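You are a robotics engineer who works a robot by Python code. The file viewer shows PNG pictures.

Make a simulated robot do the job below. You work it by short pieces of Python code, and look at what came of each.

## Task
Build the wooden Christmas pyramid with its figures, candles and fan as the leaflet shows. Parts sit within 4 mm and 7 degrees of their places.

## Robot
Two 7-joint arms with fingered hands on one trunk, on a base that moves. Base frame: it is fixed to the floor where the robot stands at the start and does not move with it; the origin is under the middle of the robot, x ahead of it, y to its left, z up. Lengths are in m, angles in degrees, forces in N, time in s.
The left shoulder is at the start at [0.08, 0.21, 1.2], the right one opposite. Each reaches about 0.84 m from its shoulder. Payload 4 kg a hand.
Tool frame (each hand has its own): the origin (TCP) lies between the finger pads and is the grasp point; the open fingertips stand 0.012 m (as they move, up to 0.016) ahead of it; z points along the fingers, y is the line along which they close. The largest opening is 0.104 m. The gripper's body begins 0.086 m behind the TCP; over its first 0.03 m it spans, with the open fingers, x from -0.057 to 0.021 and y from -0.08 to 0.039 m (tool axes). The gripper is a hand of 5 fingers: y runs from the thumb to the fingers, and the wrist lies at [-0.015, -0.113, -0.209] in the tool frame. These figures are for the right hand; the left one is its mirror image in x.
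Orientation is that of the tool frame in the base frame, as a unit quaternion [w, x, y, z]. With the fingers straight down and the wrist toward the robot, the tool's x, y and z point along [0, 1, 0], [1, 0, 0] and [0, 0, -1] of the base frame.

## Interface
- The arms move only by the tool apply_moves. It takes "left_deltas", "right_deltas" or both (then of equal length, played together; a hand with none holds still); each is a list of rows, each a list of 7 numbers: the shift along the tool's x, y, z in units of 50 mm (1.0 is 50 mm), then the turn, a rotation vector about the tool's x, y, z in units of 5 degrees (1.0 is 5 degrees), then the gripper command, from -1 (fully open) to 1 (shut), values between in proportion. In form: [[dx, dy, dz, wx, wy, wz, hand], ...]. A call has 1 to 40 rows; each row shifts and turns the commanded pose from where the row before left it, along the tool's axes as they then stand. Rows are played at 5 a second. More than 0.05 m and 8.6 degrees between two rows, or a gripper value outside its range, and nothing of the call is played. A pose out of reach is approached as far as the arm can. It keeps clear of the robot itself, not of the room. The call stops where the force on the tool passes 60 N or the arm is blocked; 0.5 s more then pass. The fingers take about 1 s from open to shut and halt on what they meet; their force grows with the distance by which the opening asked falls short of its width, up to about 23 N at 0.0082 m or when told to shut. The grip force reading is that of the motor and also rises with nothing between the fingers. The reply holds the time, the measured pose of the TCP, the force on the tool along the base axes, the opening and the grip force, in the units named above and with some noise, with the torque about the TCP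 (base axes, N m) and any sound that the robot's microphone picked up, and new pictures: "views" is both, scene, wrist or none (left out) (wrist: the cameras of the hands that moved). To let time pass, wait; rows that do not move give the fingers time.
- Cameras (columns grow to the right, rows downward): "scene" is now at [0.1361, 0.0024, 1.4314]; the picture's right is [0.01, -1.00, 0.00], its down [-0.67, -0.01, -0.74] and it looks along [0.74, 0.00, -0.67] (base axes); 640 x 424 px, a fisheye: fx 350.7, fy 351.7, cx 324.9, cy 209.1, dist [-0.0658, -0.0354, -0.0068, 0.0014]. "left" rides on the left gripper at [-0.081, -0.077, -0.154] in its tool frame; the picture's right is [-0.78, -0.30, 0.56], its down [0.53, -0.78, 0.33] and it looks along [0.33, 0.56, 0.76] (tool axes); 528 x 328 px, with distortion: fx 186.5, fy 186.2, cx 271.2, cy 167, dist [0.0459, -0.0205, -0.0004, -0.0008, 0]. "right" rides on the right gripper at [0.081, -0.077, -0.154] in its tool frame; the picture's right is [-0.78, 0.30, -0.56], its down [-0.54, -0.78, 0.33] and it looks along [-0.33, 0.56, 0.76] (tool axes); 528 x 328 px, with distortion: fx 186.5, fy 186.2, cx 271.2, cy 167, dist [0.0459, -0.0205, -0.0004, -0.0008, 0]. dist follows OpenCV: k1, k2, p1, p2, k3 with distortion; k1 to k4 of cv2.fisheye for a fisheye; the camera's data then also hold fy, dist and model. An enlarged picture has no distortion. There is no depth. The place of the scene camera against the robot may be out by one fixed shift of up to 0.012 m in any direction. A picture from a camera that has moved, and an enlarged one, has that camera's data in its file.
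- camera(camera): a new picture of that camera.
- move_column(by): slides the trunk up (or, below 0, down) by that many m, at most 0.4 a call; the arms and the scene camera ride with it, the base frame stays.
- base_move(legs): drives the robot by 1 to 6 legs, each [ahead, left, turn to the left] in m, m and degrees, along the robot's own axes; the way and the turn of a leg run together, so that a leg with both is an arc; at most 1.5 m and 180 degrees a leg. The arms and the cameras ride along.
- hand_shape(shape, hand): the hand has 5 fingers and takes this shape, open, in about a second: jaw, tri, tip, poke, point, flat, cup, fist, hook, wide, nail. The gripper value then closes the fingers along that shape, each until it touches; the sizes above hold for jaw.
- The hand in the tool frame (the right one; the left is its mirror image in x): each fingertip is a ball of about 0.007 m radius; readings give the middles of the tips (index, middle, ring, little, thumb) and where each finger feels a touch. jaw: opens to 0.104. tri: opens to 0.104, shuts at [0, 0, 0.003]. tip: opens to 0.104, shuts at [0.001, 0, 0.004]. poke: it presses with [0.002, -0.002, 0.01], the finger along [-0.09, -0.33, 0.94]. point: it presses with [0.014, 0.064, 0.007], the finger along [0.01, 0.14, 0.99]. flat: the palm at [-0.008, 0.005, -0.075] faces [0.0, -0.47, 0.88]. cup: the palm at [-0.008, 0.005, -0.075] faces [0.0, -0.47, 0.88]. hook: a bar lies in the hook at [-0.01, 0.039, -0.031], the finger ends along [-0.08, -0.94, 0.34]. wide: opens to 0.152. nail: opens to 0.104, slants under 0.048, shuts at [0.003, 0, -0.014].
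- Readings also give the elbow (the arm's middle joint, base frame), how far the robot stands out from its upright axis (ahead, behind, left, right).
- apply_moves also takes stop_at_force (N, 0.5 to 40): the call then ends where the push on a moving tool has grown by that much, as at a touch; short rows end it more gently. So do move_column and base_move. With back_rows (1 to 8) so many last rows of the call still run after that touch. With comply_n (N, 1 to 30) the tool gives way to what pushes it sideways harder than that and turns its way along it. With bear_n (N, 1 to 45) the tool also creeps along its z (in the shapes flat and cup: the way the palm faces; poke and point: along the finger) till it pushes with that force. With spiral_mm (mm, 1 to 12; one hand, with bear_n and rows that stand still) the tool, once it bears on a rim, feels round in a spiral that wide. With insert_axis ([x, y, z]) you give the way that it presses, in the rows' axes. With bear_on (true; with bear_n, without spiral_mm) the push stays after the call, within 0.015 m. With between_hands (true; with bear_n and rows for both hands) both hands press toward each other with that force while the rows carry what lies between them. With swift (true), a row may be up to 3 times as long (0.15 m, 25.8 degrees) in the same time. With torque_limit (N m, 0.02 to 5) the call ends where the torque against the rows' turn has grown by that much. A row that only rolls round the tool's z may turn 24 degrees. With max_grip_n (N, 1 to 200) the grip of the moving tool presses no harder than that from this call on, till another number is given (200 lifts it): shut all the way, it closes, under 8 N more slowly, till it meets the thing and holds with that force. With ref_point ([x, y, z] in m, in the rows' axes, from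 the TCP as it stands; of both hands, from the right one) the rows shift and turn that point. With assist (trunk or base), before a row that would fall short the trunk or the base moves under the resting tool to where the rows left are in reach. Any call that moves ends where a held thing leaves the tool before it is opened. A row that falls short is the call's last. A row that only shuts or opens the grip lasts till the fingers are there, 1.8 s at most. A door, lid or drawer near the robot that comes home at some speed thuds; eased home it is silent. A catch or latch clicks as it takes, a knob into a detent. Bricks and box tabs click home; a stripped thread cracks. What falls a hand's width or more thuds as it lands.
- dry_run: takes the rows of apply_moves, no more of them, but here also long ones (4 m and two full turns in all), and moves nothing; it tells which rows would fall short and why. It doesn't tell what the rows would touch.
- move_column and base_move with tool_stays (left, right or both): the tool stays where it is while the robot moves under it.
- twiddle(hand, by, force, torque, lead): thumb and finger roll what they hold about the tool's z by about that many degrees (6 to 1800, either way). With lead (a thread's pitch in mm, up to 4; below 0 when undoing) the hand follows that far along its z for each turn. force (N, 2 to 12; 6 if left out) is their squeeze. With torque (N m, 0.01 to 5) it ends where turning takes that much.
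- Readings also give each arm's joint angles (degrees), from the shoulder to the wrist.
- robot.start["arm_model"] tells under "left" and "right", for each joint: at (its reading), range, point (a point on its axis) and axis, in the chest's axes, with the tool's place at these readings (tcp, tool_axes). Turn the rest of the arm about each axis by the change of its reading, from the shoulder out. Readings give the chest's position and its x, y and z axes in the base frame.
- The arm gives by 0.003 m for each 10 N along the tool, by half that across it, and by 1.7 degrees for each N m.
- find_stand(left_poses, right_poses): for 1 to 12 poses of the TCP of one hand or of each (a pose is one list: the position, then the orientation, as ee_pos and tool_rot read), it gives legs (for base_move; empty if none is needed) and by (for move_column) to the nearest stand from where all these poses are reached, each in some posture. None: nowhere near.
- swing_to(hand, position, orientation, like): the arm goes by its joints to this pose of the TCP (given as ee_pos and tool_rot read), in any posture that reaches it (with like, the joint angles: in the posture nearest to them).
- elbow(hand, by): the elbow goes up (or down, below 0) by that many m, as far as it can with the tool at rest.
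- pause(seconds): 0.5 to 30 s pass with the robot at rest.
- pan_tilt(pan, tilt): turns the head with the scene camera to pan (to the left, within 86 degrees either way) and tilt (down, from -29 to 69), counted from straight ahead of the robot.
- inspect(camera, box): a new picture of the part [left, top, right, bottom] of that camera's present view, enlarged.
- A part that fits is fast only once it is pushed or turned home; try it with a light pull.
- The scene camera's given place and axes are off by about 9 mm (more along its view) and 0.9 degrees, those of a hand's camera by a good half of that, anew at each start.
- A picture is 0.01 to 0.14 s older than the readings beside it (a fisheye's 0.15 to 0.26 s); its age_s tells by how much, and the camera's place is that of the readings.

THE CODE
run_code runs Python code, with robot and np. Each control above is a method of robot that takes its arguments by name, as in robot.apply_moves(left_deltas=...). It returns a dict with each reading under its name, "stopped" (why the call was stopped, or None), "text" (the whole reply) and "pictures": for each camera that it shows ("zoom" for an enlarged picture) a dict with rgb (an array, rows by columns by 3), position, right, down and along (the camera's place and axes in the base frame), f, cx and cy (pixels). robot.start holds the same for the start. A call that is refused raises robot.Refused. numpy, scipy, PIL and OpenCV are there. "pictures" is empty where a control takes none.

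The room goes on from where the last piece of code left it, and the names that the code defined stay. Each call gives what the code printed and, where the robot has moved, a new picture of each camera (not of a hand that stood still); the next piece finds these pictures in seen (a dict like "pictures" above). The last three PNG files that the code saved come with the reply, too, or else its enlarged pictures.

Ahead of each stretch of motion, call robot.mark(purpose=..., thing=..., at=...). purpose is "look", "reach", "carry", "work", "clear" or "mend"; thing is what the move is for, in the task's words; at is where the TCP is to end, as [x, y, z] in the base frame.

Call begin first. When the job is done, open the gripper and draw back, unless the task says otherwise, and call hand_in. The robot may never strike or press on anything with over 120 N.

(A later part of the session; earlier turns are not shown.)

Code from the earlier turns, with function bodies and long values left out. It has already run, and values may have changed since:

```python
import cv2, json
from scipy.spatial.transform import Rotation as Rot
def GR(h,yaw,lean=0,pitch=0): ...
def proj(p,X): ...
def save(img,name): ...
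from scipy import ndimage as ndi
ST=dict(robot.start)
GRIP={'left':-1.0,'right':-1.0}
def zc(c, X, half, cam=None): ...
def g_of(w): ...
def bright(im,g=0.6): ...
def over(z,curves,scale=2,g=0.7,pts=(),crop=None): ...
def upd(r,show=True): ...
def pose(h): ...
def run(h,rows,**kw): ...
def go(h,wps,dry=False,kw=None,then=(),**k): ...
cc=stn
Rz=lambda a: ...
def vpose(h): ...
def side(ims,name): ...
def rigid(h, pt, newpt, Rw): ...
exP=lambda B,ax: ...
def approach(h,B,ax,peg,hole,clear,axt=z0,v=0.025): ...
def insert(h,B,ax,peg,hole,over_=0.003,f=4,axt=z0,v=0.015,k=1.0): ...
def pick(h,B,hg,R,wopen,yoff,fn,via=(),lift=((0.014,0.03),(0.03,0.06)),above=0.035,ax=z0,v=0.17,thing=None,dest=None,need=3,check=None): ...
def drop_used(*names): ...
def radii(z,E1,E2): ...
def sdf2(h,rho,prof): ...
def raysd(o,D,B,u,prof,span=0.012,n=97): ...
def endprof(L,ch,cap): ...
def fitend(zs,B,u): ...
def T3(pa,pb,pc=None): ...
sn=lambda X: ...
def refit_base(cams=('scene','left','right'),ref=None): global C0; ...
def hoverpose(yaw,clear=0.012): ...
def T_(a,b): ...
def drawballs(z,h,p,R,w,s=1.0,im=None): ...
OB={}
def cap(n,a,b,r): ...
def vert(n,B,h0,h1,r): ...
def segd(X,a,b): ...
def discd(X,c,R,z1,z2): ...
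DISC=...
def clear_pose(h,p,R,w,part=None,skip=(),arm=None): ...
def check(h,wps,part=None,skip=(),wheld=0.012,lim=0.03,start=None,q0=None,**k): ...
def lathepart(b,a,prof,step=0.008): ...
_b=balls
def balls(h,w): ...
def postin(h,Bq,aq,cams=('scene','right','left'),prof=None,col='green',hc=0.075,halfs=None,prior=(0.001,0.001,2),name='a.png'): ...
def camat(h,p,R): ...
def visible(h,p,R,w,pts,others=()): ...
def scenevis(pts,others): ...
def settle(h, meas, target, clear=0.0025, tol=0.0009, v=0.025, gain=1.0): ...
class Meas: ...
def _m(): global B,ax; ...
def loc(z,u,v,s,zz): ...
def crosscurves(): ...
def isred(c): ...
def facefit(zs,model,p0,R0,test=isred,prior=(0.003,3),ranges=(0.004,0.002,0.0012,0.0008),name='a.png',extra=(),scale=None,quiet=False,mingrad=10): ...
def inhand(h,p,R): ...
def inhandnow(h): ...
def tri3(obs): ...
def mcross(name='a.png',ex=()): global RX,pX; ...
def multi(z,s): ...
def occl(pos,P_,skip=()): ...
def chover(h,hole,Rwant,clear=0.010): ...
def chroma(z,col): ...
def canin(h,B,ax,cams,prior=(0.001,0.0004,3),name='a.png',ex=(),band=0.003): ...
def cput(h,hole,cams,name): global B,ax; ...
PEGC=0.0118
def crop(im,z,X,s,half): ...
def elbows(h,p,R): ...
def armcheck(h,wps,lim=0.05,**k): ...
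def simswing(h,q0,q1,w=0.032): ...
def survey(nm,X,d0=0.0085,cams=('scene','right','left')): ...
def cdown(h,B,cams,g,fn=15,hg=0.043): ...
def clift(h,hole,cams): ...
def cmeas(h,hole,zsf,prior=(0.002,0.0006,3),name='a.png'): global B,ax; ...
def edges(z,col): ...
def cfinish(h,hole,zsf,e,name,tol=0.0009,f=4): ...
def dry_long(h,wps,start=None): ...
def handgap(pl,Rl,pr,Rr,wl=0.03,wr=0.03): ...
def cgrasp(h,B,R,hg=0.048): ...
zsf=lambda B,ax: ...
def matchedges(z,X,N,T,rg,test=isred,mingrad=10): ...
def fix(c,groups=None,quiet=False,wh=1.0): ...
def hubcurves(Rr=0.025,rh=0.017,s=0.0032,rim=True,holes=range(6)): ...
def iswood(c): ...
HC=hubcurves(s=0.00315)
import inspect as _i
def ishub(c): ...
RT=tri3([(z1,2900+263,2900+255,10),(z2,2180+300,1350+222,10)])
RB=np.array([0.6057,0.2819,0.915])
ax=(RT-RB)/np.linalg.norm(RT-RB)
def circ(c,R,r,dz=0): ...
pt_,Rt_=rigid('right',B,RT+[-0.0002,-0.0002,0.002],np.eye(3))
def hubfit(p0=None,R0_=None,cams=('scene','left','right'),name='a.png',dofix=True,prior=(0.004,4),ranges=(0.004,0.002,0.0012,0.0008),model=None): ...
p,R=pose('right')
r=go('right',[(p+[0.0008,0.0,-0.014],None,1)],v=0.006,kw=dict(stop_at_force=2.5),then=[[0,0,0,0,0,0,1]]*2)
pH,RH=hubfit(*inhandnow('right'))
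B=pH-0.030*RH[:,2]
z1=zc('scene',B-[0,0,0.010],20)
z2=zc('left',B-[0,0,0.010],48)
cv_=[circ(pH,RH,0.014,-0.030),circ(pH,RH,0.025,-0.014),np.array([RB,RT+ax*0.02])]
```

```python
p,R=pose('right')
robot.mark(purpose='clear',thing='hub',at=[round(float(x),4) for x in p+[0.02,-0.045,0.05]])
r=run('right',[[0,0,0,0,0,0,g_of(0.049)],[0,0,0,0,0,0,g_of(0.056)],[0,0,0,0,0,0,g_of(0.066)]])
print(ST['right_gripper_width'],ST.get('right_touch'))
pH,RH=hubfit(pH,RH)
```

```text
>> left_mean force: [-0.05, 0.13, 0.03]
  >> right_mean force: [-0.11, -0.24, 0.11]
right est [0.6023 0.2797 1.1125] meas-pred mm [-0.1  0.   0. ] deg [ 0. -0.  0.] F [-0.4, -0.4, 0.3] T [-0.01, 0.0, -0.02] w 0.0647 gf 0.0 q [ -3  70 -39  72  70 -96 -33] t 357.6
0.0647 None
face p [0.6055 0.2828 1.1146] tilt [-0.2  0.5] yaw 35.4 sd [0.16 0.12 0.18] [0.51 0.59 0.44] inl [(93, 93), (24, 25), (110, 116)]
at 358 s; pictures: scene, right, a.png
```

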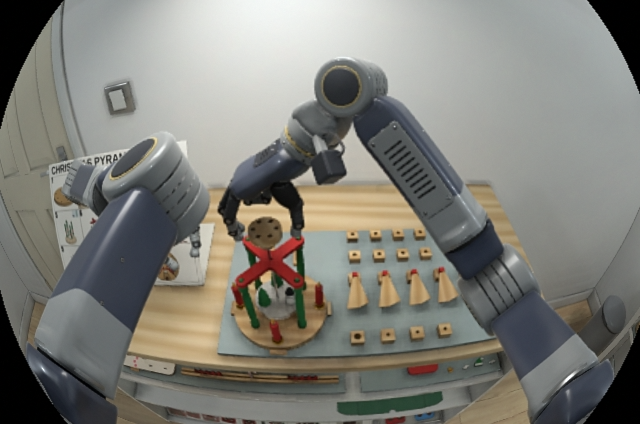

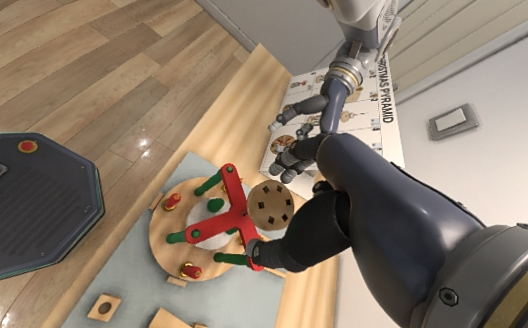

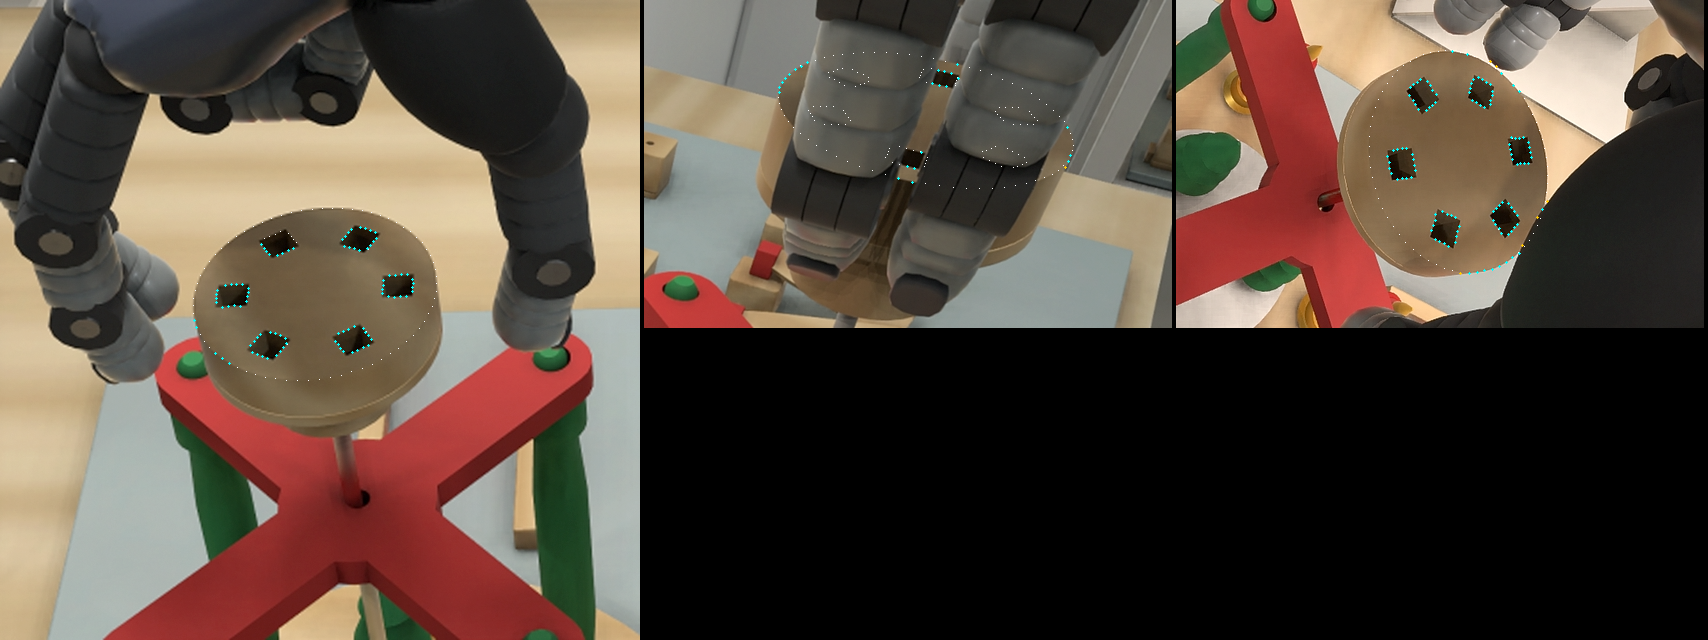

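```python
HUB=[pH.copy(),RH.copy()]
DISC['hub']=(pH.copy(),0.025,1.0846,1.1146)
R1=np.array([0.6757,0.14,0.9226])
z1=zc('scene',R1+[-0.04,0,0],26);z2=zc('left',R1+[-0.02,0,0],30);z3=zc('right',R1+[-0.04,0,0],60)
side([over(z1,[],scale=1.3,pts=[R1]),over(z2,[],scale=2,pts=[R1])],'a.png')
if z3 is not None:save(over(z3,[],scale=2,pts=[R1]),'b.png')
print({k:v for k,v in OB.items() if k.startswith('bl')})
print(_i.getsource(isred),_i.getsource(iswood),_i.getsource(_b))
```

```text
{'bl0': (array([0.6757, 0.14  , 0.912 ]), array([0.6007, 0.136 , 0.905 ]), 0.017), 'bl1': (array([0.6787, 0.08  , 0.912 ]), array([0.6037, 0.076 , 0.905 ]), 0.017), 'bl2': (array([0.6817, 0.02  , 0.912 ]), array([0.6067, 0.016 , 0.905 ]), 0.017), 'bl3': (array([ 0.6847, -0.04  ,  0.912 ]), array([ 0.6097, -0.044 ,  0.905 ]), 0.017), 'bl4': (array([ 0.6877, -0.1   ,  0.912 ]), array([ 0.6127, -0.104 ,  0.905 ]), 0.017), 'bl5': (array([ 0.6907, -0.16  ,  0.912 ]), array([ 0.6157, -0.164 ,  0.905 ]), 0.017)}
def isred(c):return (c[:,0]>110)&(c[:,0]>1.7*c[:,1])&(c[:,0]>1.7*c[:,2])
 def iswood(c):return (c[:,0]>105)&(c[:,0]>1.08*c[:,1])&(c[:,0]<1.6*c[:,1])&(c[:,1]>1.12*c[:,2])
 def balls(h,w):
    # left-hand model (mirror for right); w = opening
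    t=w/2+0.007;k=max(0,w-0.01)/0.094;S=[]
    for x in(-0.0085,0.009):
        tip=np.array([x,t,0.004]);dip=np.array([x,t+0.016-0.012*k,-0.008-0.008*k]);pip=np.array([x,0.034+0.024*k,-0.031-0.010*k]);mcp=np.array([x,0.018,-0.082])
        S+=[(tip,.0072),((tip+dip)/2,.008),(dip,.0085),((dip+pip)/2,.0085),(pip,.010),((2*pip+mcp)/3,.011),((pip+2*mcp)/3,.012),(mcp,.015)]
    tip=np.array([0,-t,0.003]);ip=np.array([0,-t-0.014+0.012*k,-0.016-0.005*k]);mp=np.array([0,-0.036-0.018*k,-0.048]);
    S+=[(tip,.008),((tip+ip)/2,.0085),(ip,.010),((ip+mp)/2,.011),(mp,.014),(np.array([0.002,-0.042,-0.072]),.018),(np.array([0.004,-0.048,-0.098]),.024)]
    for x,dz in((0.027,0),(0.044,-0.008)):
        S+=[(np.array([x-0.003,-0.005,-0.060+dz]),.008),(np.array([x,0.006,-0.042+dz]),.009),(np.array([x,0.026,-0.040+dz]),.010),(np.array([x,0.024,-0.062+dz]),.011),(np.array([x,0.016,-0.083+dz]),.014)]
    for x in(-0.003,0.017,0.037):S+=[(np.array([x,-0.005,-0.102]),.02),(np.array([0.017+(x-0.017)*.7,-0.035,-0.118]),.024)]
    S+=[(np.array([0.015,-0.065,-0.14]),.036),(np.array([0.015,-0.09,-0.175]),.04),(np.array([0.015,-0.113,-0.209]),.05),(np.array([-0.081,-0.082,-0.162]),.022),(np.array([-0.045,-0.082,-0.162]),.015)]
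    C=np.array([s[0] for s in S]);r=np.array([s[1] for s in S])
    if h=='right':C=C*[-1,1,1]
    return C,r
at 358 s; pictures: a.png
```

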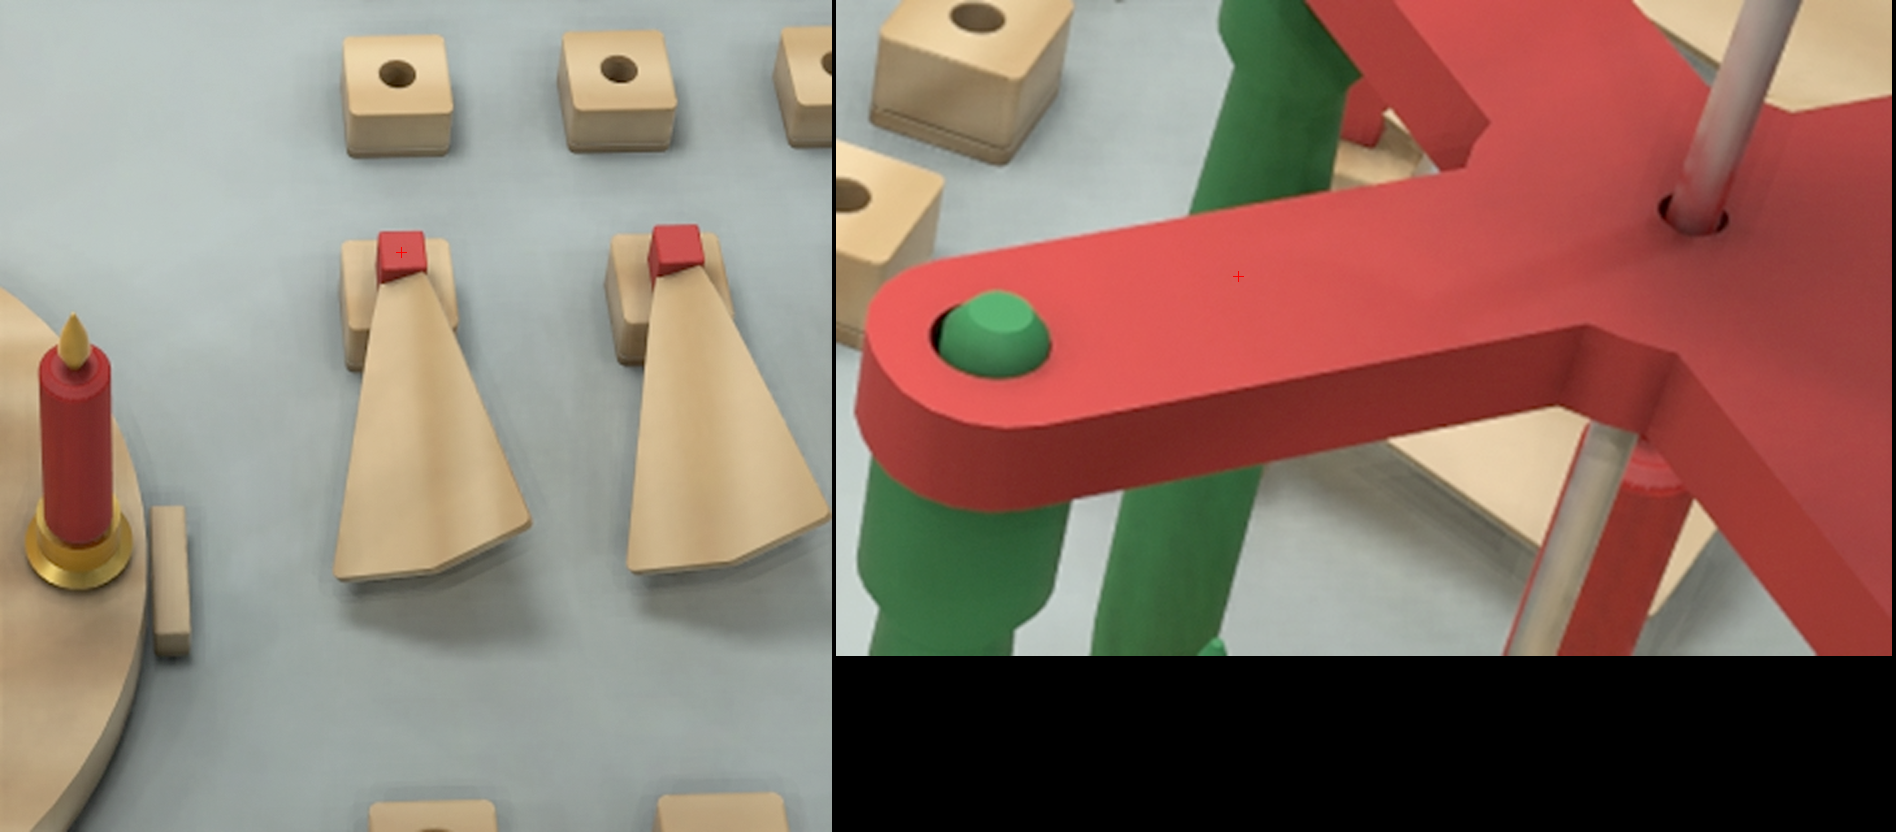

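```python
p,R=pose('right');g=g_of(0.066)
Rb=GR('right',93,0)
wps=[(p+[0,0,0.036],None,g,0.09),(np.array([0.645,0.185,1.15]),Rb,g),(np.array([0.672,0.142,1.085]),Rb,g)]
q=check('right',wps,v=0.18,blend=0.025)
print({k:round(v[0]*1e3) for k,v in clear_pose('right',wps[-1][0],Rb,0.104).items() if v[0]<0.05})
go('right',wps,dry=True,v=0.18,blend=0.025)
for yw in(35,50,65,80,125,140,155):
    A=np.radians(yw+90);print(yw,dry_long('right',[(p+[0,0,0.03],None),(pH+[0.017*np.cos(A),0.017*np.sin(A),0.025],GR('right',yw,0))]))
```

```text
clear mm (row,ball): {'hub': (5, 1, 8)} q end [  10.   70.  -36.   60.   74. -101.  -55.]
{'Pbr': 40, 'arm0': 39}
9 rows: every row is in reach
35 every row is in reach
50 every row is in reach
65 every row is in reach
80 every row is in reach
125 every row is in reach
140 every row is in reach
155 every row is in reach
at 358 s; pictures: scene
```

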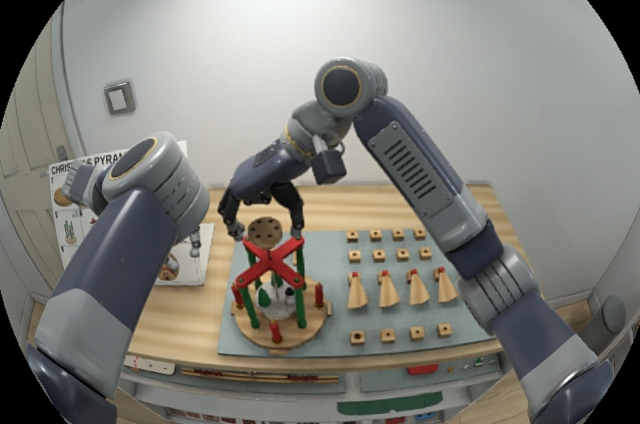

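```python
wps=[(p+[0,0,0.046],None,g,0.10),(np.array([0.645,0.185,1.155]),Rb,g),(np.array([0.672,0.142,1.085]),Rb,g)]
robot.mark(purpose='clear',thing='hub',at=[0.672,0.142,1.085])
r=go('right',wps,v=0.18,blend=0.022)
robot.mark(purpose='reach',thing='blade 1',at=[0.6757,0.14,0.922])
r=upd(robot.hand_shape(shape='tip',hand='right'));GRIP['right']=-1
print(ST['right_fingertips'],ST['right_gripper_width'])
fix('scene');fix('left');fix('right')
pH,RH=hubfit(*HUB,cams=('scene','left'),dofix=False,name='b.png')
z1=zc('scene',R1+[-0.04,0,0],26);z3=zc('right',R1+[-0.04,0,0],50)
side([over(z1,[],scale=1.3,pts=[R1]),over(z3,[],scale=2,pts=[R1])],'a.png')
```

```text
right est [0.6735 0.1443 1.0836] meas-pred mm [ 2.1  3.4 -2. ] deg [ 0.2 -0.1  0. ] F [-0.4, 0.6, -0.3] T [-0.03, 0.0, -0.02] w 0.0648 gf 0.0 q [  11   69  -35   61   74 -101  -55] t 360.6
[[0.0014, 0.0582, 0.0021], [-0.0087, -0.0041, -0.0432], [-0.0258, -0.0075, -0.0548], [-0.0359, -0.008, -0.0621], [0.0006, -0.0591, 0.0014]] 0.1041
scene fix holes 12 res 0.38 edges (278, 0.08) corr [ 0.  -0.4 -0.3] [-0.04  0.02 -0.07]
left fix holes 8 res 0.19 edges (293, 0.08) corr [-0.6 -0.1  0.6] [ 0.05  0.07 -0.01]
right fix holes 7 res 0.29 edges (286, 0.08) corr [ 1.1 -0.1  0.7] [-0.02  0.01 -0.03]
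face p [0.6055 0.2829 1.1146] tilt [-0.2  0.4] yaw 35.4 sd [0.11 0.12 0.08] [0.27 0.29 0.44] inl [(135, 135), (168, 168)]
at 362 s; pictures: scene, right, b.png, a.png
```

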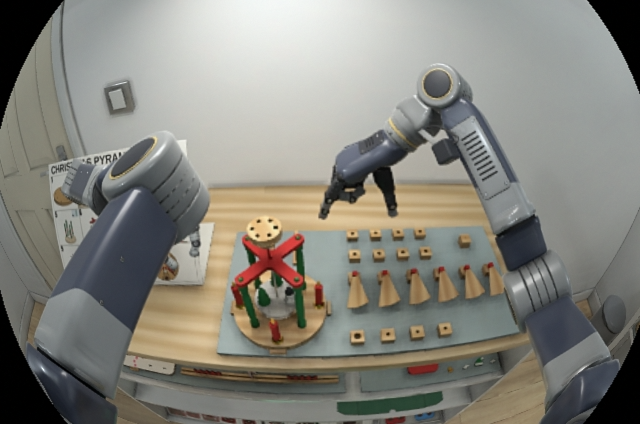

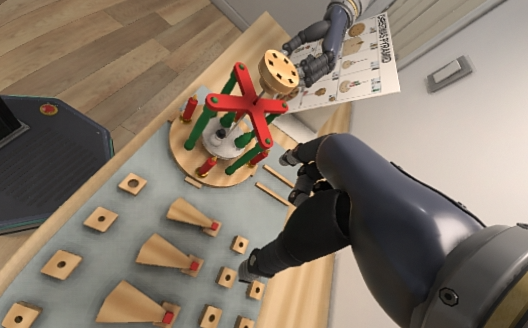

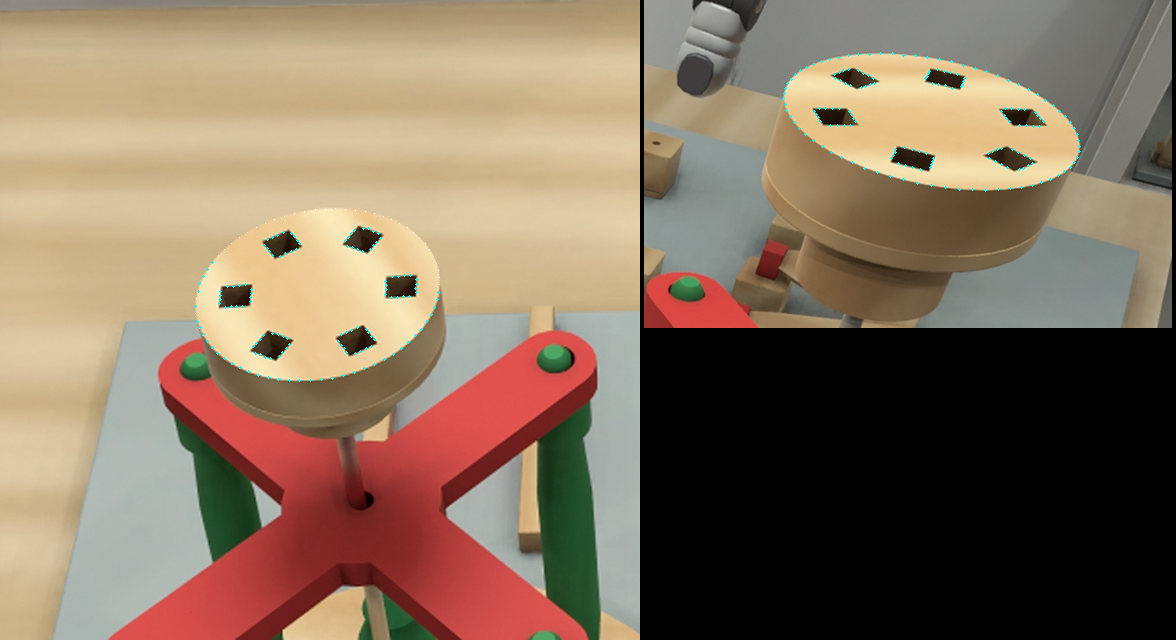

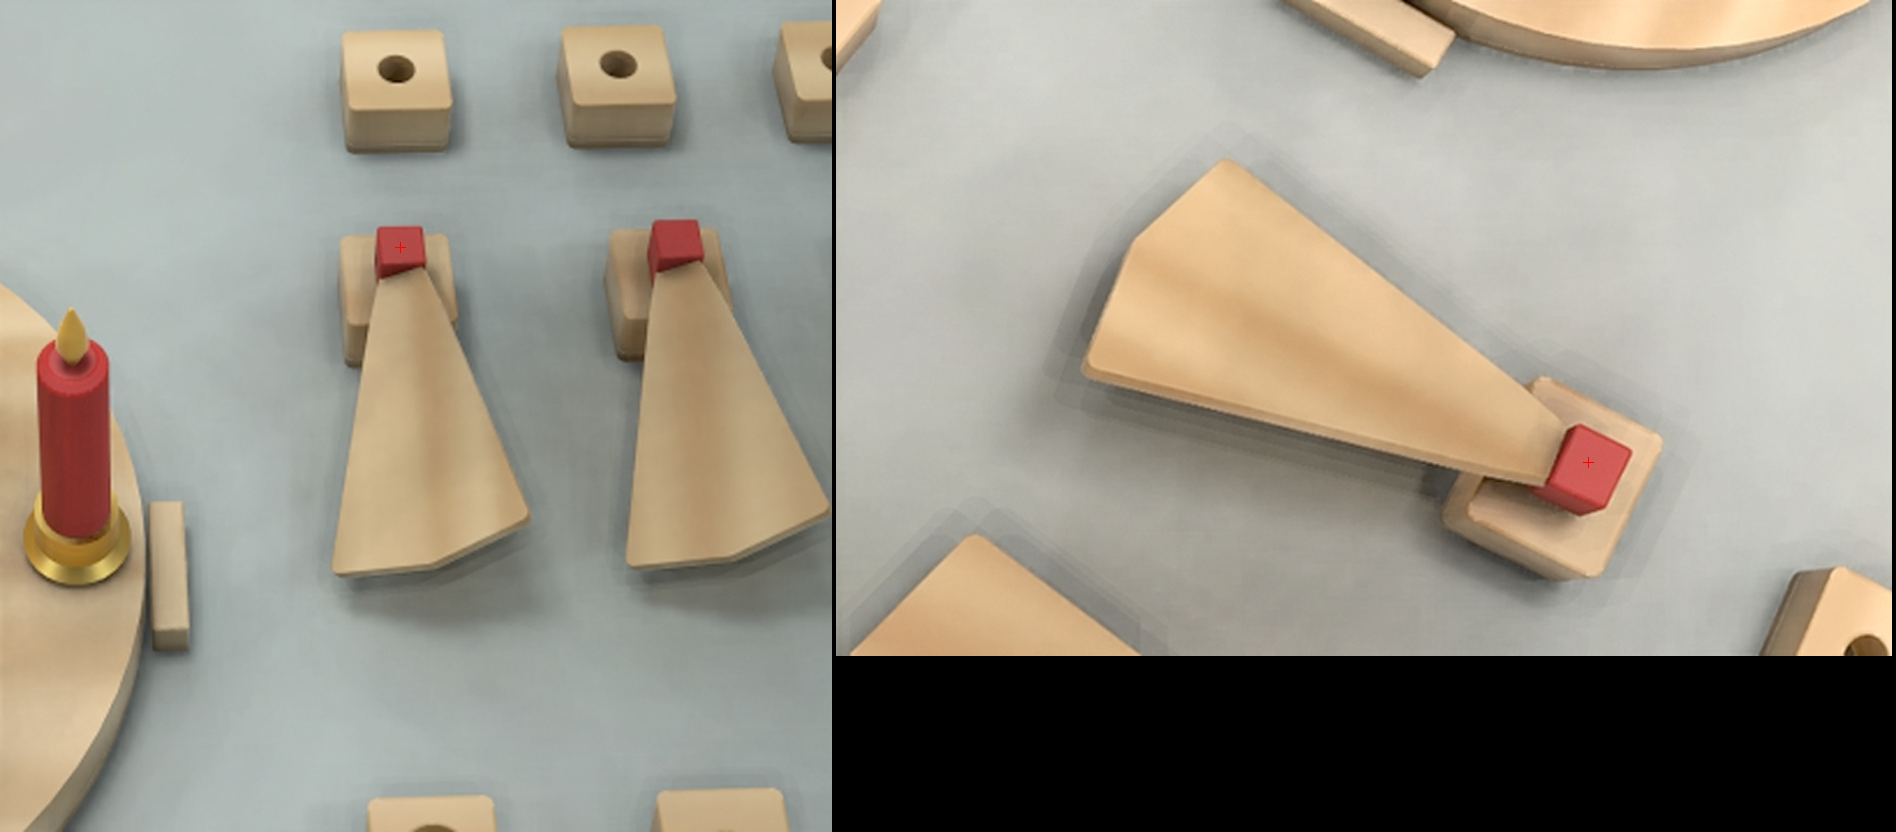

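```python
pts={'bl':((377,228),(1631,451)),'br':((422,227),(1604,504)),'fr':((425,264),(1551,476)),'fl':((379,265),(1577,425)),'nr':((426,266),(1548,478)),'tl':((334,571),(1227,157)),'tm':((437,562),(1135,240)),'tr':((529,515),(1086,366))}
W={}
for n,(a,b) in pts.items():
    W[n]=tri3([(z1,a[0],a[1],1.3),(z3,b[0]-836,b[1],2)]);print(n,W[n],((proj(cc(z1),W[n])[0]+.5)*1.3-.5-a).round(1))
c=np.mean([W[n] for n in('bl','br','fr','fl')],0);print(c)
d=(W['tl']+W['tr'])/2-c;az=np.degrees(np.arctan2(d[1],d[0]));print(az)
for n in W:print(n,(Rz(az).T@(W[n]-c)*1e3).round(1))
zz=[zc('scene',R1+[-0.005,0,-0.005],8),zc('right',R1+[-0.005,-0.12,-0.005],22),zc('left',R1+[0.012,-0.24,-0.005],14)]
side([bright(zz[0]['rgb'],0.8),cv2.resize(bright(zz[1]['rgb'],0.8),None,fx=1.2,fy=1.2),cv2.resize(bright(zz[2]['rgb'],0.8),None,fx=1.2,fy=1.2)],'a.png')
```

```text
bl [0.6809 0.1446 0.9223] [0.  0.3]
br [0.6806 0.1353 0.9237] [-1.4 -0.8]
fr [0.6714 0.1351 0.9228] [-1.8 -1. ]
fl [0.6718 0.1444 0.9212] [0.7 0.8]
nr [0.6713 0.1348 0.9222] [-1.6 -0.9]
tl [0.6065 0.1555 0.9063] [-1.1 -0.4]
tm [0.6027 0.1359 0.9168] [-2.9 -1.5]
tr [0.6076 0.1174 0.926 ] [-0.2  0.1]
[0.6762 0.1399 0.9225]
-177.2104666726168
bl [-5.  -4.6 -0.2]
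br [-4.2  4.8  1.2]
fr [5.  4.5 0.3]
fl [ 4.2 -4.7 -1.4]
nr [ 5.1  4.8 -0.3]
tl [ 68.8 -19.  -16.2]
tm [73.6  0.4 -5.7]
tr [69.6 19.   3.4]
at 362 s; pictures: a.png
```

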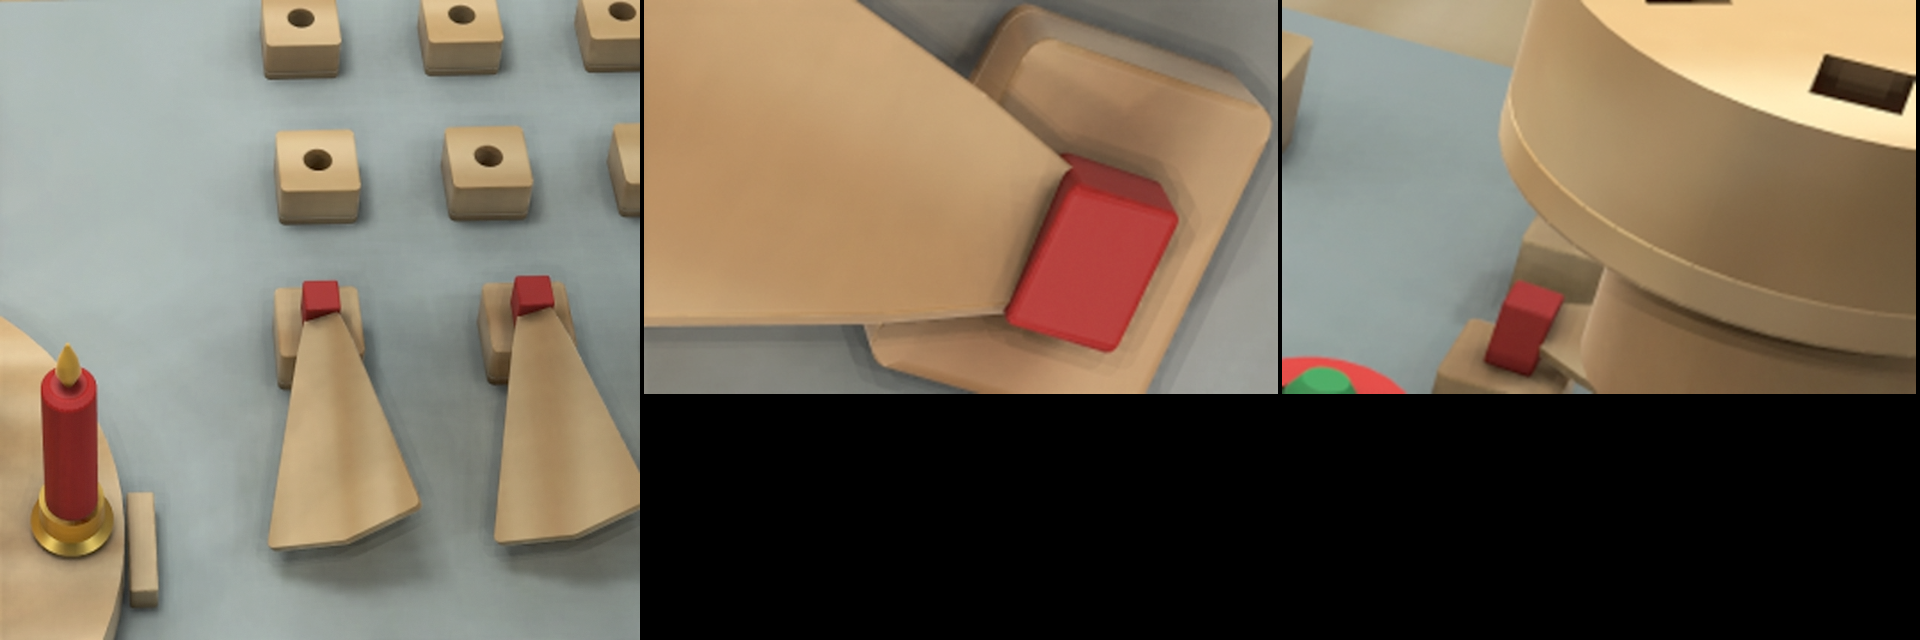

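```python
from scipy.spatial import ConvexHull
BP=dict(a=0.0049,b=0.0049,h=0.012,z0=-0.0055,pitch=np.radians(27),w0=0.0055,w1=0.0215,x1=0.0695,x2=0.074,th=0.002,ps=0.0027,pl=0.012,dih=0.0)
def bladeparts(P=None,peg=False):
    P=P or BP
    root=np.array([[sx*P['a'],sy*P['b'],z] for sx in(-1,1) for sy in(-1,1) for z in(0,-P['h'])])
    o=[(P['a'],-P['w0']),(P['x1'],-P['w1']),(P['x2'],0),(P['x1'],P['w1']),(P['a'],P['w0'])];c,s=np.cos(P['pitch']),np.sin(P['pitch'])
    pad=np.array([[x,y*c-t*s,P['z0']+y*s+t*c+P['dih']*x] for x,y in o for t in(P['th']/2,-P['th']/2)])
    out=[(root,'red'),(pad,'wood')]
    if peg:out.append((np.array([[sx*P['ps'],sy*P['ps'],z] for sx in(-1,1) for sy in(-1,1) for z in(-P['h'],-P['h']-P['pl'])]),PEGC[0]))
    return out
PEGC=['red']
def redd(c):return (c[...,0]>45)&(c[...,0]>1.75*c[...,1])&(c[...,0]>1.75*c[...,2])
def woodd(c):return (c[...,0]>60)&(c[...,0]>1.06*c[...,1])&(c[...,0]<1.65*c[...,1])&(c[...,1]>1.12*c[...,2])
def rayhit(eq,o,X):
    # does the segment o->X enter the convex body (planes eq) before X ?
    d=X-o;den=d@eq[:,:3].T;num=-(eq[:,:3]@o+eq[:,3])[None]
    with np.errstate(divide='ignore',invalid='ignore'):t=num/den
    t0=np.where(den<0,t,-np.inf).max(1);t1=np.where(den>0,t,np.inf).min(1)
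    return (t0<t1)&(t0<1-0.0003/np.linalg.norm(d,axis=1))
def silmatch(z,parts,p,R,rg,occ=None,step=0.0012):
    zq=cc(z);o=np.array(zq['position'])
    if 'blur' not in z:z['blur']=ndi.gaussian_filter(z['rgb'].astype(float),(0.7,0.7,0))
    im=z['blur'];H,W=im.shape[:2];Vs=[p+V@R.T for V,_ in parts];EQ=[ConvexHull(V).equations for V in Vs];out=[]
    for k,(V,(V0,col)) in enumerate(zip(Vs,parts)):
        uv=proj(zq,V);hv=ConvexHull(uv).vertices;test=redd if col=='red' else woodd
        for i,j in zip(hv,np.roll(hv,-1)):
            L=np.linalg.norm(V[i]-V[j]);n_=int(L/(step if L<0.02 else 2.2*step))
            if n_<3:continue
            t=(np.arange(n_)+0.5)/n_;t=t[(t*L>0.0009)&((1-t)*L>0.0009)];X=V[i]+t[:,None]*(V[j]-V[i]);ok=np.ones(len(t),bool)
            for m,eq in enumerate(EQ):
                if m!=k:e2=eq.copy();e2[:,3]-=0.0004;ok&=~rayhit(e2,o,X)
            if occ is not None:ok&=np.array([(segd(occ[0],o,x)-occ[1]).min()>0 for x in X],bool)
            q=proj(zq,X);d=uv[j]-uv[i];n=np.array([d[1],-d[0]])/np.linalg.norm(d)
            if n@(uv[i]-uv.mean(0))<0:n=-n
            ppm=z['f']/((X-o)@np.array(zq['along']));Lp=max(2.5,rg*np.median(ppm));ts=np.arange(-Lp-3,Lp+3.01,0.25);Q=q[:,None]+ts[None,:,None]*n
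            ok&=(Q.min(1)>0).all(1)&(Q[...,0].max(1)<W-1)&(Q[...,1].max(1)<H-1)
            C=np.stack([ndi.map_coordinates(im[...,c],[Q[...,1],Q[...,0]],order=1,mode='nearest') for c in range(3)],-1)
            G=np.linalg.norm(C[:,4:]-C[:,:-4],axis=2);tg=ts[2:-2]
            for s in np.nonzero(ok)[0]:
                g_=G[s];J=np.arange(10,len(g_)-10);J=J[(g_[J]>=g_[J-1])&(g_[J]>g_[J+1])&(g_[J]>7)]
                J=[a for a in J if test(C[s,a-8]) and not test(C[s,a+12])]
                if J:a=max(J,key=lambda a:g_[a]*(1-0.5*abs(tg[a])/Lp));out.append((k,i,j,t[s],*(q[s]+tg[a]*n),*n,ppm[s]))
    return np.array(out).reshape(-1,9)
def silres(z,D,parts,p,R):
    if not len(D):return np.zeros(0)
    off=np.cumsum([0]+[len(V) for V,_ in parts]);V=np.vstack([V for V,_ in parts]);k=off[D[:,0].astype(int)];A=V[k+D[:,1].astype(int)];B=V[k+D[:,2].astype(int)]
    return ((proj(z,p+(A+D[:,3:4]*(B-A))@R.T)-D[:,4:6])*D[:,6:8]).sum(1)/D[:,8]
def sildraw(z,parts,p,R,D=None,sc=1,extra=()):
    im=over(z,list(extra),scale=sc,g=0.85);zq=cc(z)
    for V,_ in parts:
        uv=(proj(zq,p+V@R.T)+.5)*sc-.5;cv2.polylines(im,[np.round(uv[ConvexHull(uv).vertices]*16).astype(np.int32)],True,(255,255,255),1,cv2.LINE_AA,4)
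    if D is not None and len(D):
        for u,e in zip((D[:,4:6]+.5)*sc-.5,silres(zq,D,parts,p,R)):cv2.circle(im,(int(round(u[0])),int(round(u[1]))),1,(0,255,255) if abs(e)<0.0003 else (255,200,0),-1)
    return im
def silfit(views,poses,free=(),peg=False,prior=(0.003,5),ranges=(0.003,0.0015,0.0008),occ=None,name='a.png',sc=1,quiet=False,extra=()):
    # views: list of (zoom, index of pose)
    n=len(poses);x=np.zeros(6*n+len(free));pr=np.r_[np.broadcast_to(prior[0],3),np.radians(np.broadcast_to(prior[1],3))]
    pri=np.r_[np.tile(pr,n),[0.05 if f in('pitch','dih') else 0.002 for f in free]];Z=[cc(z) for z,_ in views]
    def un(x):
        P=dict(BP)
        for f,d in zip(free,x[6*n:]):P[f]+=d
        return [(p+x[6*i:6*i+3],R@Rot.from_rotvec(x[6*i+3:6*i+6]).as_matrix()) for i,(p,R) in enumerate(poses)],P
    for rg in ranges:
        ps,P=un(x);D=[silmatch(z,bladeparts(P,peg),*ps[i],rg,occ) for z,i in views]
        def res(x):
            ps,P=un(x);pa=bladeparts(P,peg);return np.concatenate([silres(zq,d,pa,*ps[i]) for zq,d,(_,i) in zip(Z,D,views)])
        for it in range(4):
            s=res(x);J=np.array([(res(x+e*1e-6)-s)/1e-6 for e in np.eye(len(x))]).T;w=1/(1+(s/(rg*0.45))**2)**2/0.0003**2*0.15
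            A=J.T@(J*w[:,None])+np.diag(1/pri**2);x=x+np.linalg.solve(A,-J.T@(w*s)-x/pri**2)
    ps,P=un(x);sd=np.sqrt(np.diag(np.linalg.inv(A)));pa=bladeparts(P,peg)
    if not quiet:
        for i,(p,R) in enumerate(ps):print('blade',i,p,'az/droop/roll',Rot.from_matrix(R).as_euler('ZYX',degrees=True).round(1),'sd',(sd[6*i:6*i+3]*1e3).round(2),np.degrees(sd[6*i+3:6*i+6]).round(1))
        print('  inl',[(int((np.abs(silres(zq,d,pa,*ps[i]))<0.0003).sum()),len(d)) for zq,d,(_,i) in zip(Z,D,views)],{f:(round(P[f]*1e3,2),round(s_*1e3,2)) for f,s_ in zip(free,sd[6*n:])})
    if name:side([sildraw(z,pa,*ps[i],d,sc if z['cam']=='scene' else sc*1.15,extra) for (z,i),d in zip(views[:3],D)],name)
    return ps,P
RT0=[np.array([0.6760+0.003*i,0.14-0.06*i,0.9226]) for i in range(6)]
views=[]
for i in range(3):
    views+=[(zc('scene',RT0[i]+[-0.035,0,-0.005],26),i),(zc('right',RT0[i]+[-0.035,0,-0.005],48+10*i),i)]
ps,P=silfit(views,[(RT0[i],Rz(183)) for i in range(3)],free=('a','b','z0','pitch','w0','w1','x1','x2','th'),prior=(0.002,(0.5,3,3)),ranges=(0.003,0.002,0.001,0.0007))
```

```text
blade 0 [0.6764 0.1397 0.9229] az/droop/roll [-177.1    2.6    0. ] sd [0.29 0.15 0.54] [0.5 0.7 0.2]
blade 1 [0.6793 0.0797 0.9228] az/droop/roll [-177.1    2.5   -0. ] sd [0.33 0.13 0.57] [0.4 0.7 0.2]
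blade 2 [0.6822 0.0198 0.9231] az/droop/roll [-177.1    2.4   -0. ] sd [0.35 0.17 0.61] [0.5 0.7 0.2]
  inl [(74, 75), (69, 73), (75, 77), (76, 80), (76, 81), (80, 81)] {'a': (np.float64(4.68), np.float64(0.28)), 'b': (np.float64(4.88), np.float64(0.09)), 'z0': (np.float64(-5.13), np.float64(0.65)), 'pitch': (np.float64(481.9), np.float64(19.36)), 'w0': (np.float64(5.72), np.float64(0.26)), 'w1': (np.float64(21.84), np.float64(0.19)), 'x1': (np.float64(69.89), np.float64(0.34)), 'x2': (np.float64(73.98), np.float64(0.34)), 'th': (np.float64(2.38), np.float64(0.76))}
at 362 s; pictures: a.png
```

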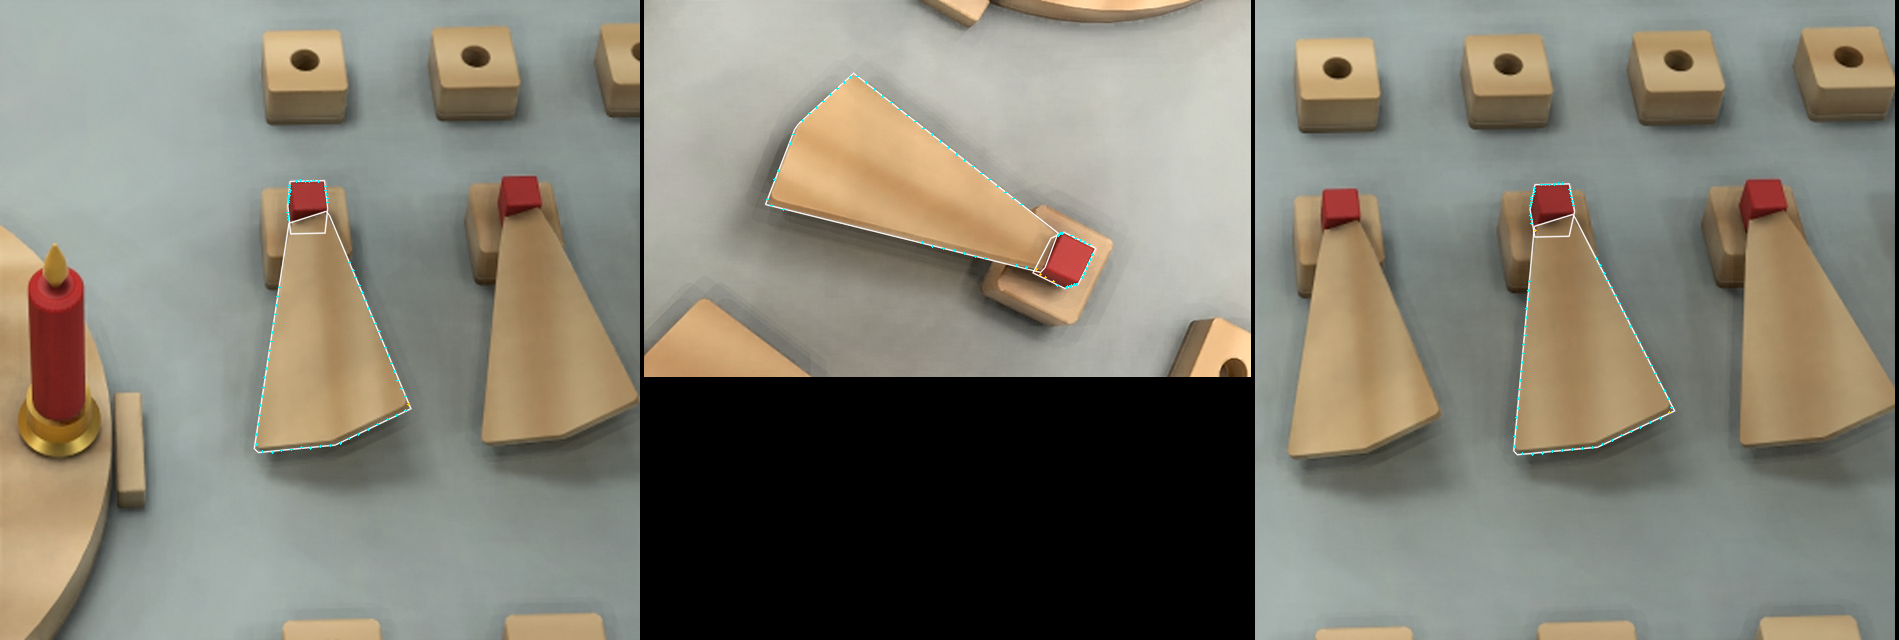

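```python
BP.update(P);BL={i:ps[i] for i in range(3)}
for i in range(3,6):BL[i]=(ps[2][0]+(i-2)*(ps[2][0]-ps[0][0])/2,ps[2][1])
_balls_tri=balls
def balls(h,w):
    C,r=_balls_tri(h,w);C=C.copy()
    if h=='right':
        C[:5,0]=0.001;C[5,0]=0.003;C[6,0]=0.006
        C[8:14]=[[-0.009,-0.004,-0.043],[-0.009,0.003,-0.035],[-0.009,0.010,-0.030],[-0.009,0.02,-0.032],[-0.009,0.030,-0.036],[-0.009,0.026,-0.052]]
    return C,r
def bgrip(i,depth=0.0033):
    pb,Rb_=BL[i];az=np.degrees(np.arctan2(Rb_[1,0],Rb_[0,0]));Rg=GR('right',az-90,0)
    return pb-depth*Rb_[:,2]-Rg@np.array([0.0008,0,0.0035]),Rg
gp,Rg=bgrip(0);print(gp)
go_=g_of(0.024)
wps=[(gp+[0,0,0.07],Rg,g_of(0.04)),(gp+[0,0,0.010],Rg,go_,0.10)]
q=check('right',wps,v=0.16,skip=('bl0',))
robot.mark(purpose='reach',thing='blade 1',at=[round(float(x),4) for x in gp])
r=go('right',wps,v=0.16,then=[[0,0,0,0,0,0,go_]]*2)
print(ST['right_fingertips'],vpose('right')[0])
fix('scene',quiet=True);fix('right')
def occnow(hs=('right',),grow=0.0008):
    X=[];rr=[]
    for h in hs:
        pv,Rv=vpose(h);C,r=balls(h,max(ST[h+'_gripper_width'],0));X.append(pv+C[:39]@Rv.T);rr.append(r[:39]+grow)
    return np.vstack(X),np.concatenate(rr)
views=[(zc('scene',BL[0][0]+[-0.035,0,-0.005],26),0),(zc('right',BL[0][0]+[-0.03,0,-0.005],85),0)]
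ps,_=silfit(views,[BL[0]],prior=(0.002,(1,1,2)),occ=occnow(),sc=1.3)
```

```text
[0.6773 0.1397 0.9231]
  clear mm (row,ball): {'bl1': (19, 7, 17), 'mat': (27, 7, 0)} q end [ 12.  55. -40.  55.  68. -88. -69.]
  >> left_mean force: [-0.14, 0.28, 0.05]
  >> right_mean force: [0.16, 0.15, 0.09]
right est [0.6773 0.1385 0.9325] meas-pred mm [ 0.  -1.8 -0.9] deg [0.2 0.1 0.2] F [0.3, 0.8, 0.3] T [-0.02, 0.04, -0.03] w 0.0225 gf 0.0 q [ 13  55 -40  56  67 -89 -69] t 363.6
[[-0.0006, 0.0192, 0.004], [-0.0097, -0.0035, -0.0467], [-0.0258, -0.0075, -0.0548], [-0.0359, -0.008, -0.0621], [-0.0004, -0.0198, 0.0029]] [0.6772 0.1385 0.9324]
right fix holes 3 res 0.34 edges None corr [ 1.3 -0.2 -0. ] [ 0.01  0.06 -0.02]
blade 0 [0.6761 0.1397 0.9234] az/droop/roll [-177.3    2.6    0.3] sd [0.17 0.15 0.36] [0.6 0.4 0.2]
  inl [(76, 79), (64, 73)] {}
at 364 s; pictures: scene, right, a.png
```

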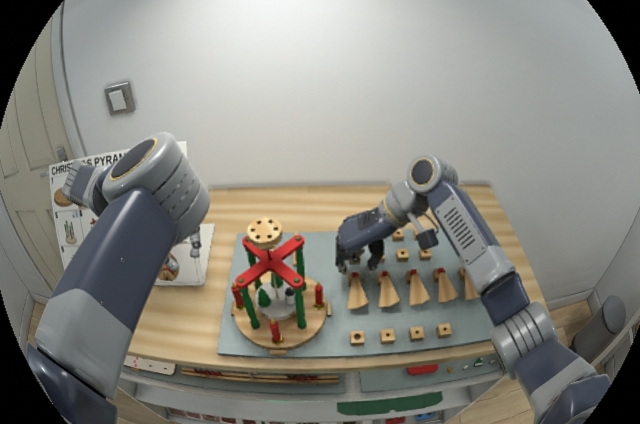

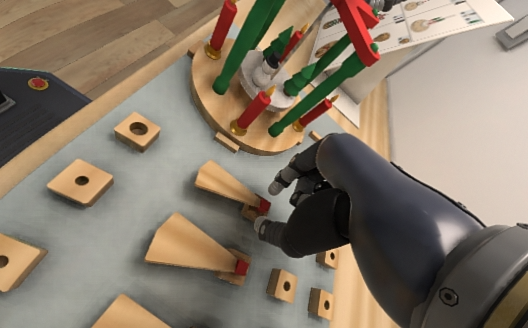

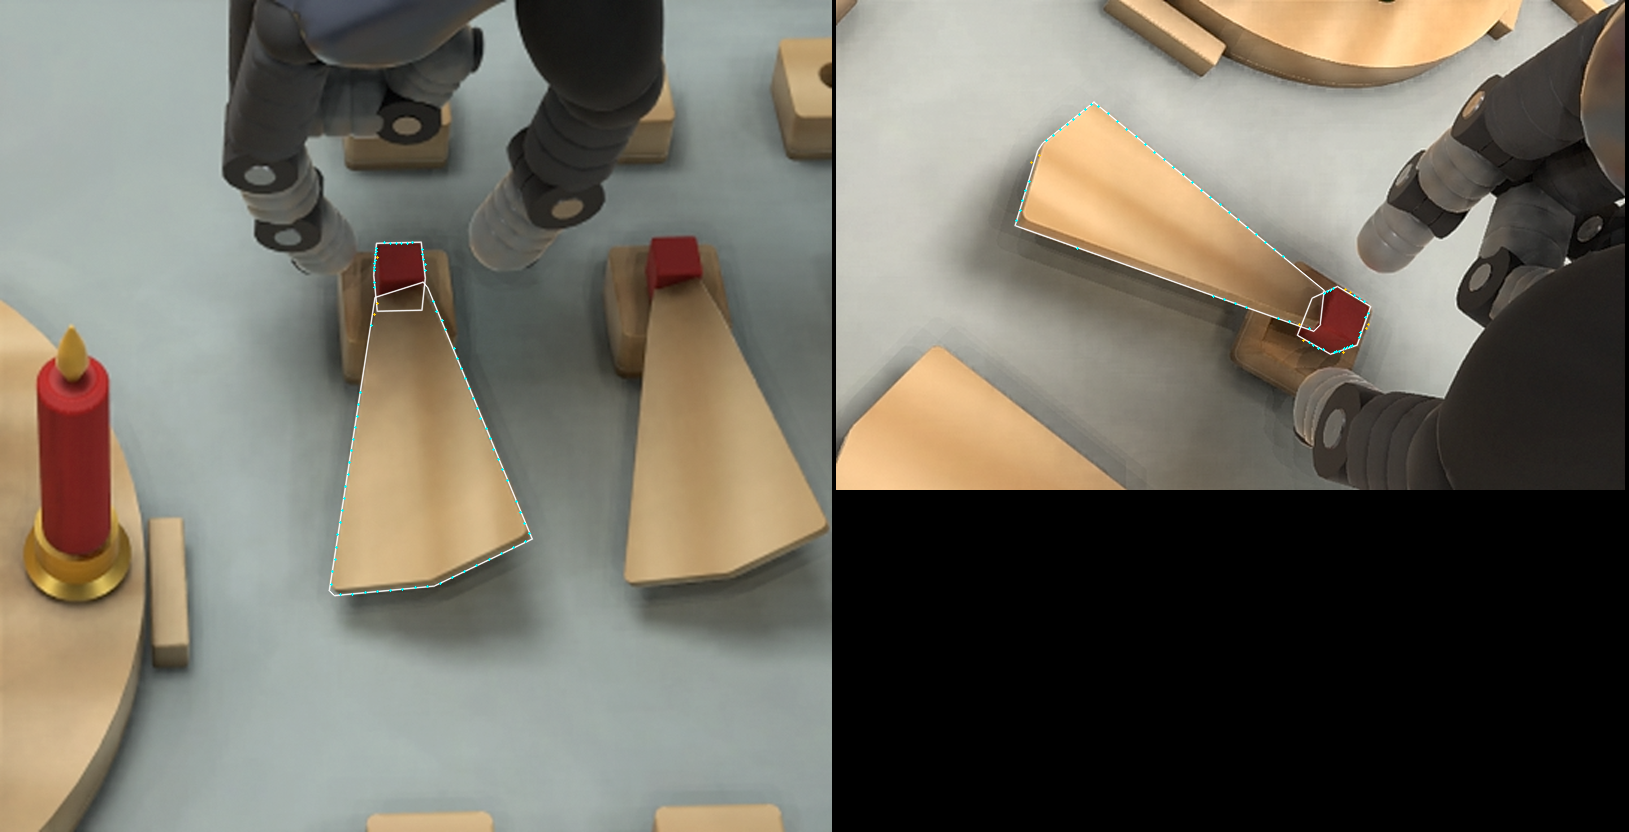

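```python
BL[0]=((BL[0][0]+ps[0][0])/2,ps[0][1])
def bgrip(i,depth=0.0035):
    pb,Rb_=BL[i];az=np.degrees(np.arctan2(Rb_[1,0],Rb_[0,0]));Rg=GR('right',az-90,0)
    return pb-depth*Rb_[:,2]-Rg@np.array([-0.0002,-0.0003,0.0035]),Rg
gp,Rg=bgrip(0,0.0038);p,R=pose('right');pv,Rv=vpose('right');print(gp,pv)
r=go('right',[(p+(gp-pv),Rg,g_of(0.018))],v=0.025,kw=dict(stop_at_force=4),then=[[0,0,0,0,0,0,g_of(0.016)]])
print(r['stopped'],vpose('right')[0])
z1=zc('scene',gp,12);z3=zc('right',gp,30)
side([over(z1,[],scale=1,pts=[gp]),over(z3,[],scale=1.8,pts=[gp])],'a.png')
```

```text
[0.6762 0.14   0.9229] [0.6782 0.1392 0.9333]
right est [0.6754 0.1392 0.9219] meas-pred mm [ 0.3 -0.3 -0.5] deg [0.2 0.1 0.3] F [-1.7, -0.8, -0.1] T [-0.02, -0.01, 0.02] w 0.0151 gf 0.0 q [ 12  53 -40  56  67 -88 -70] t 365.1
None [0.6757 0.1387 0.9213]
at 365 s; pictures: scene, right, a.png
```

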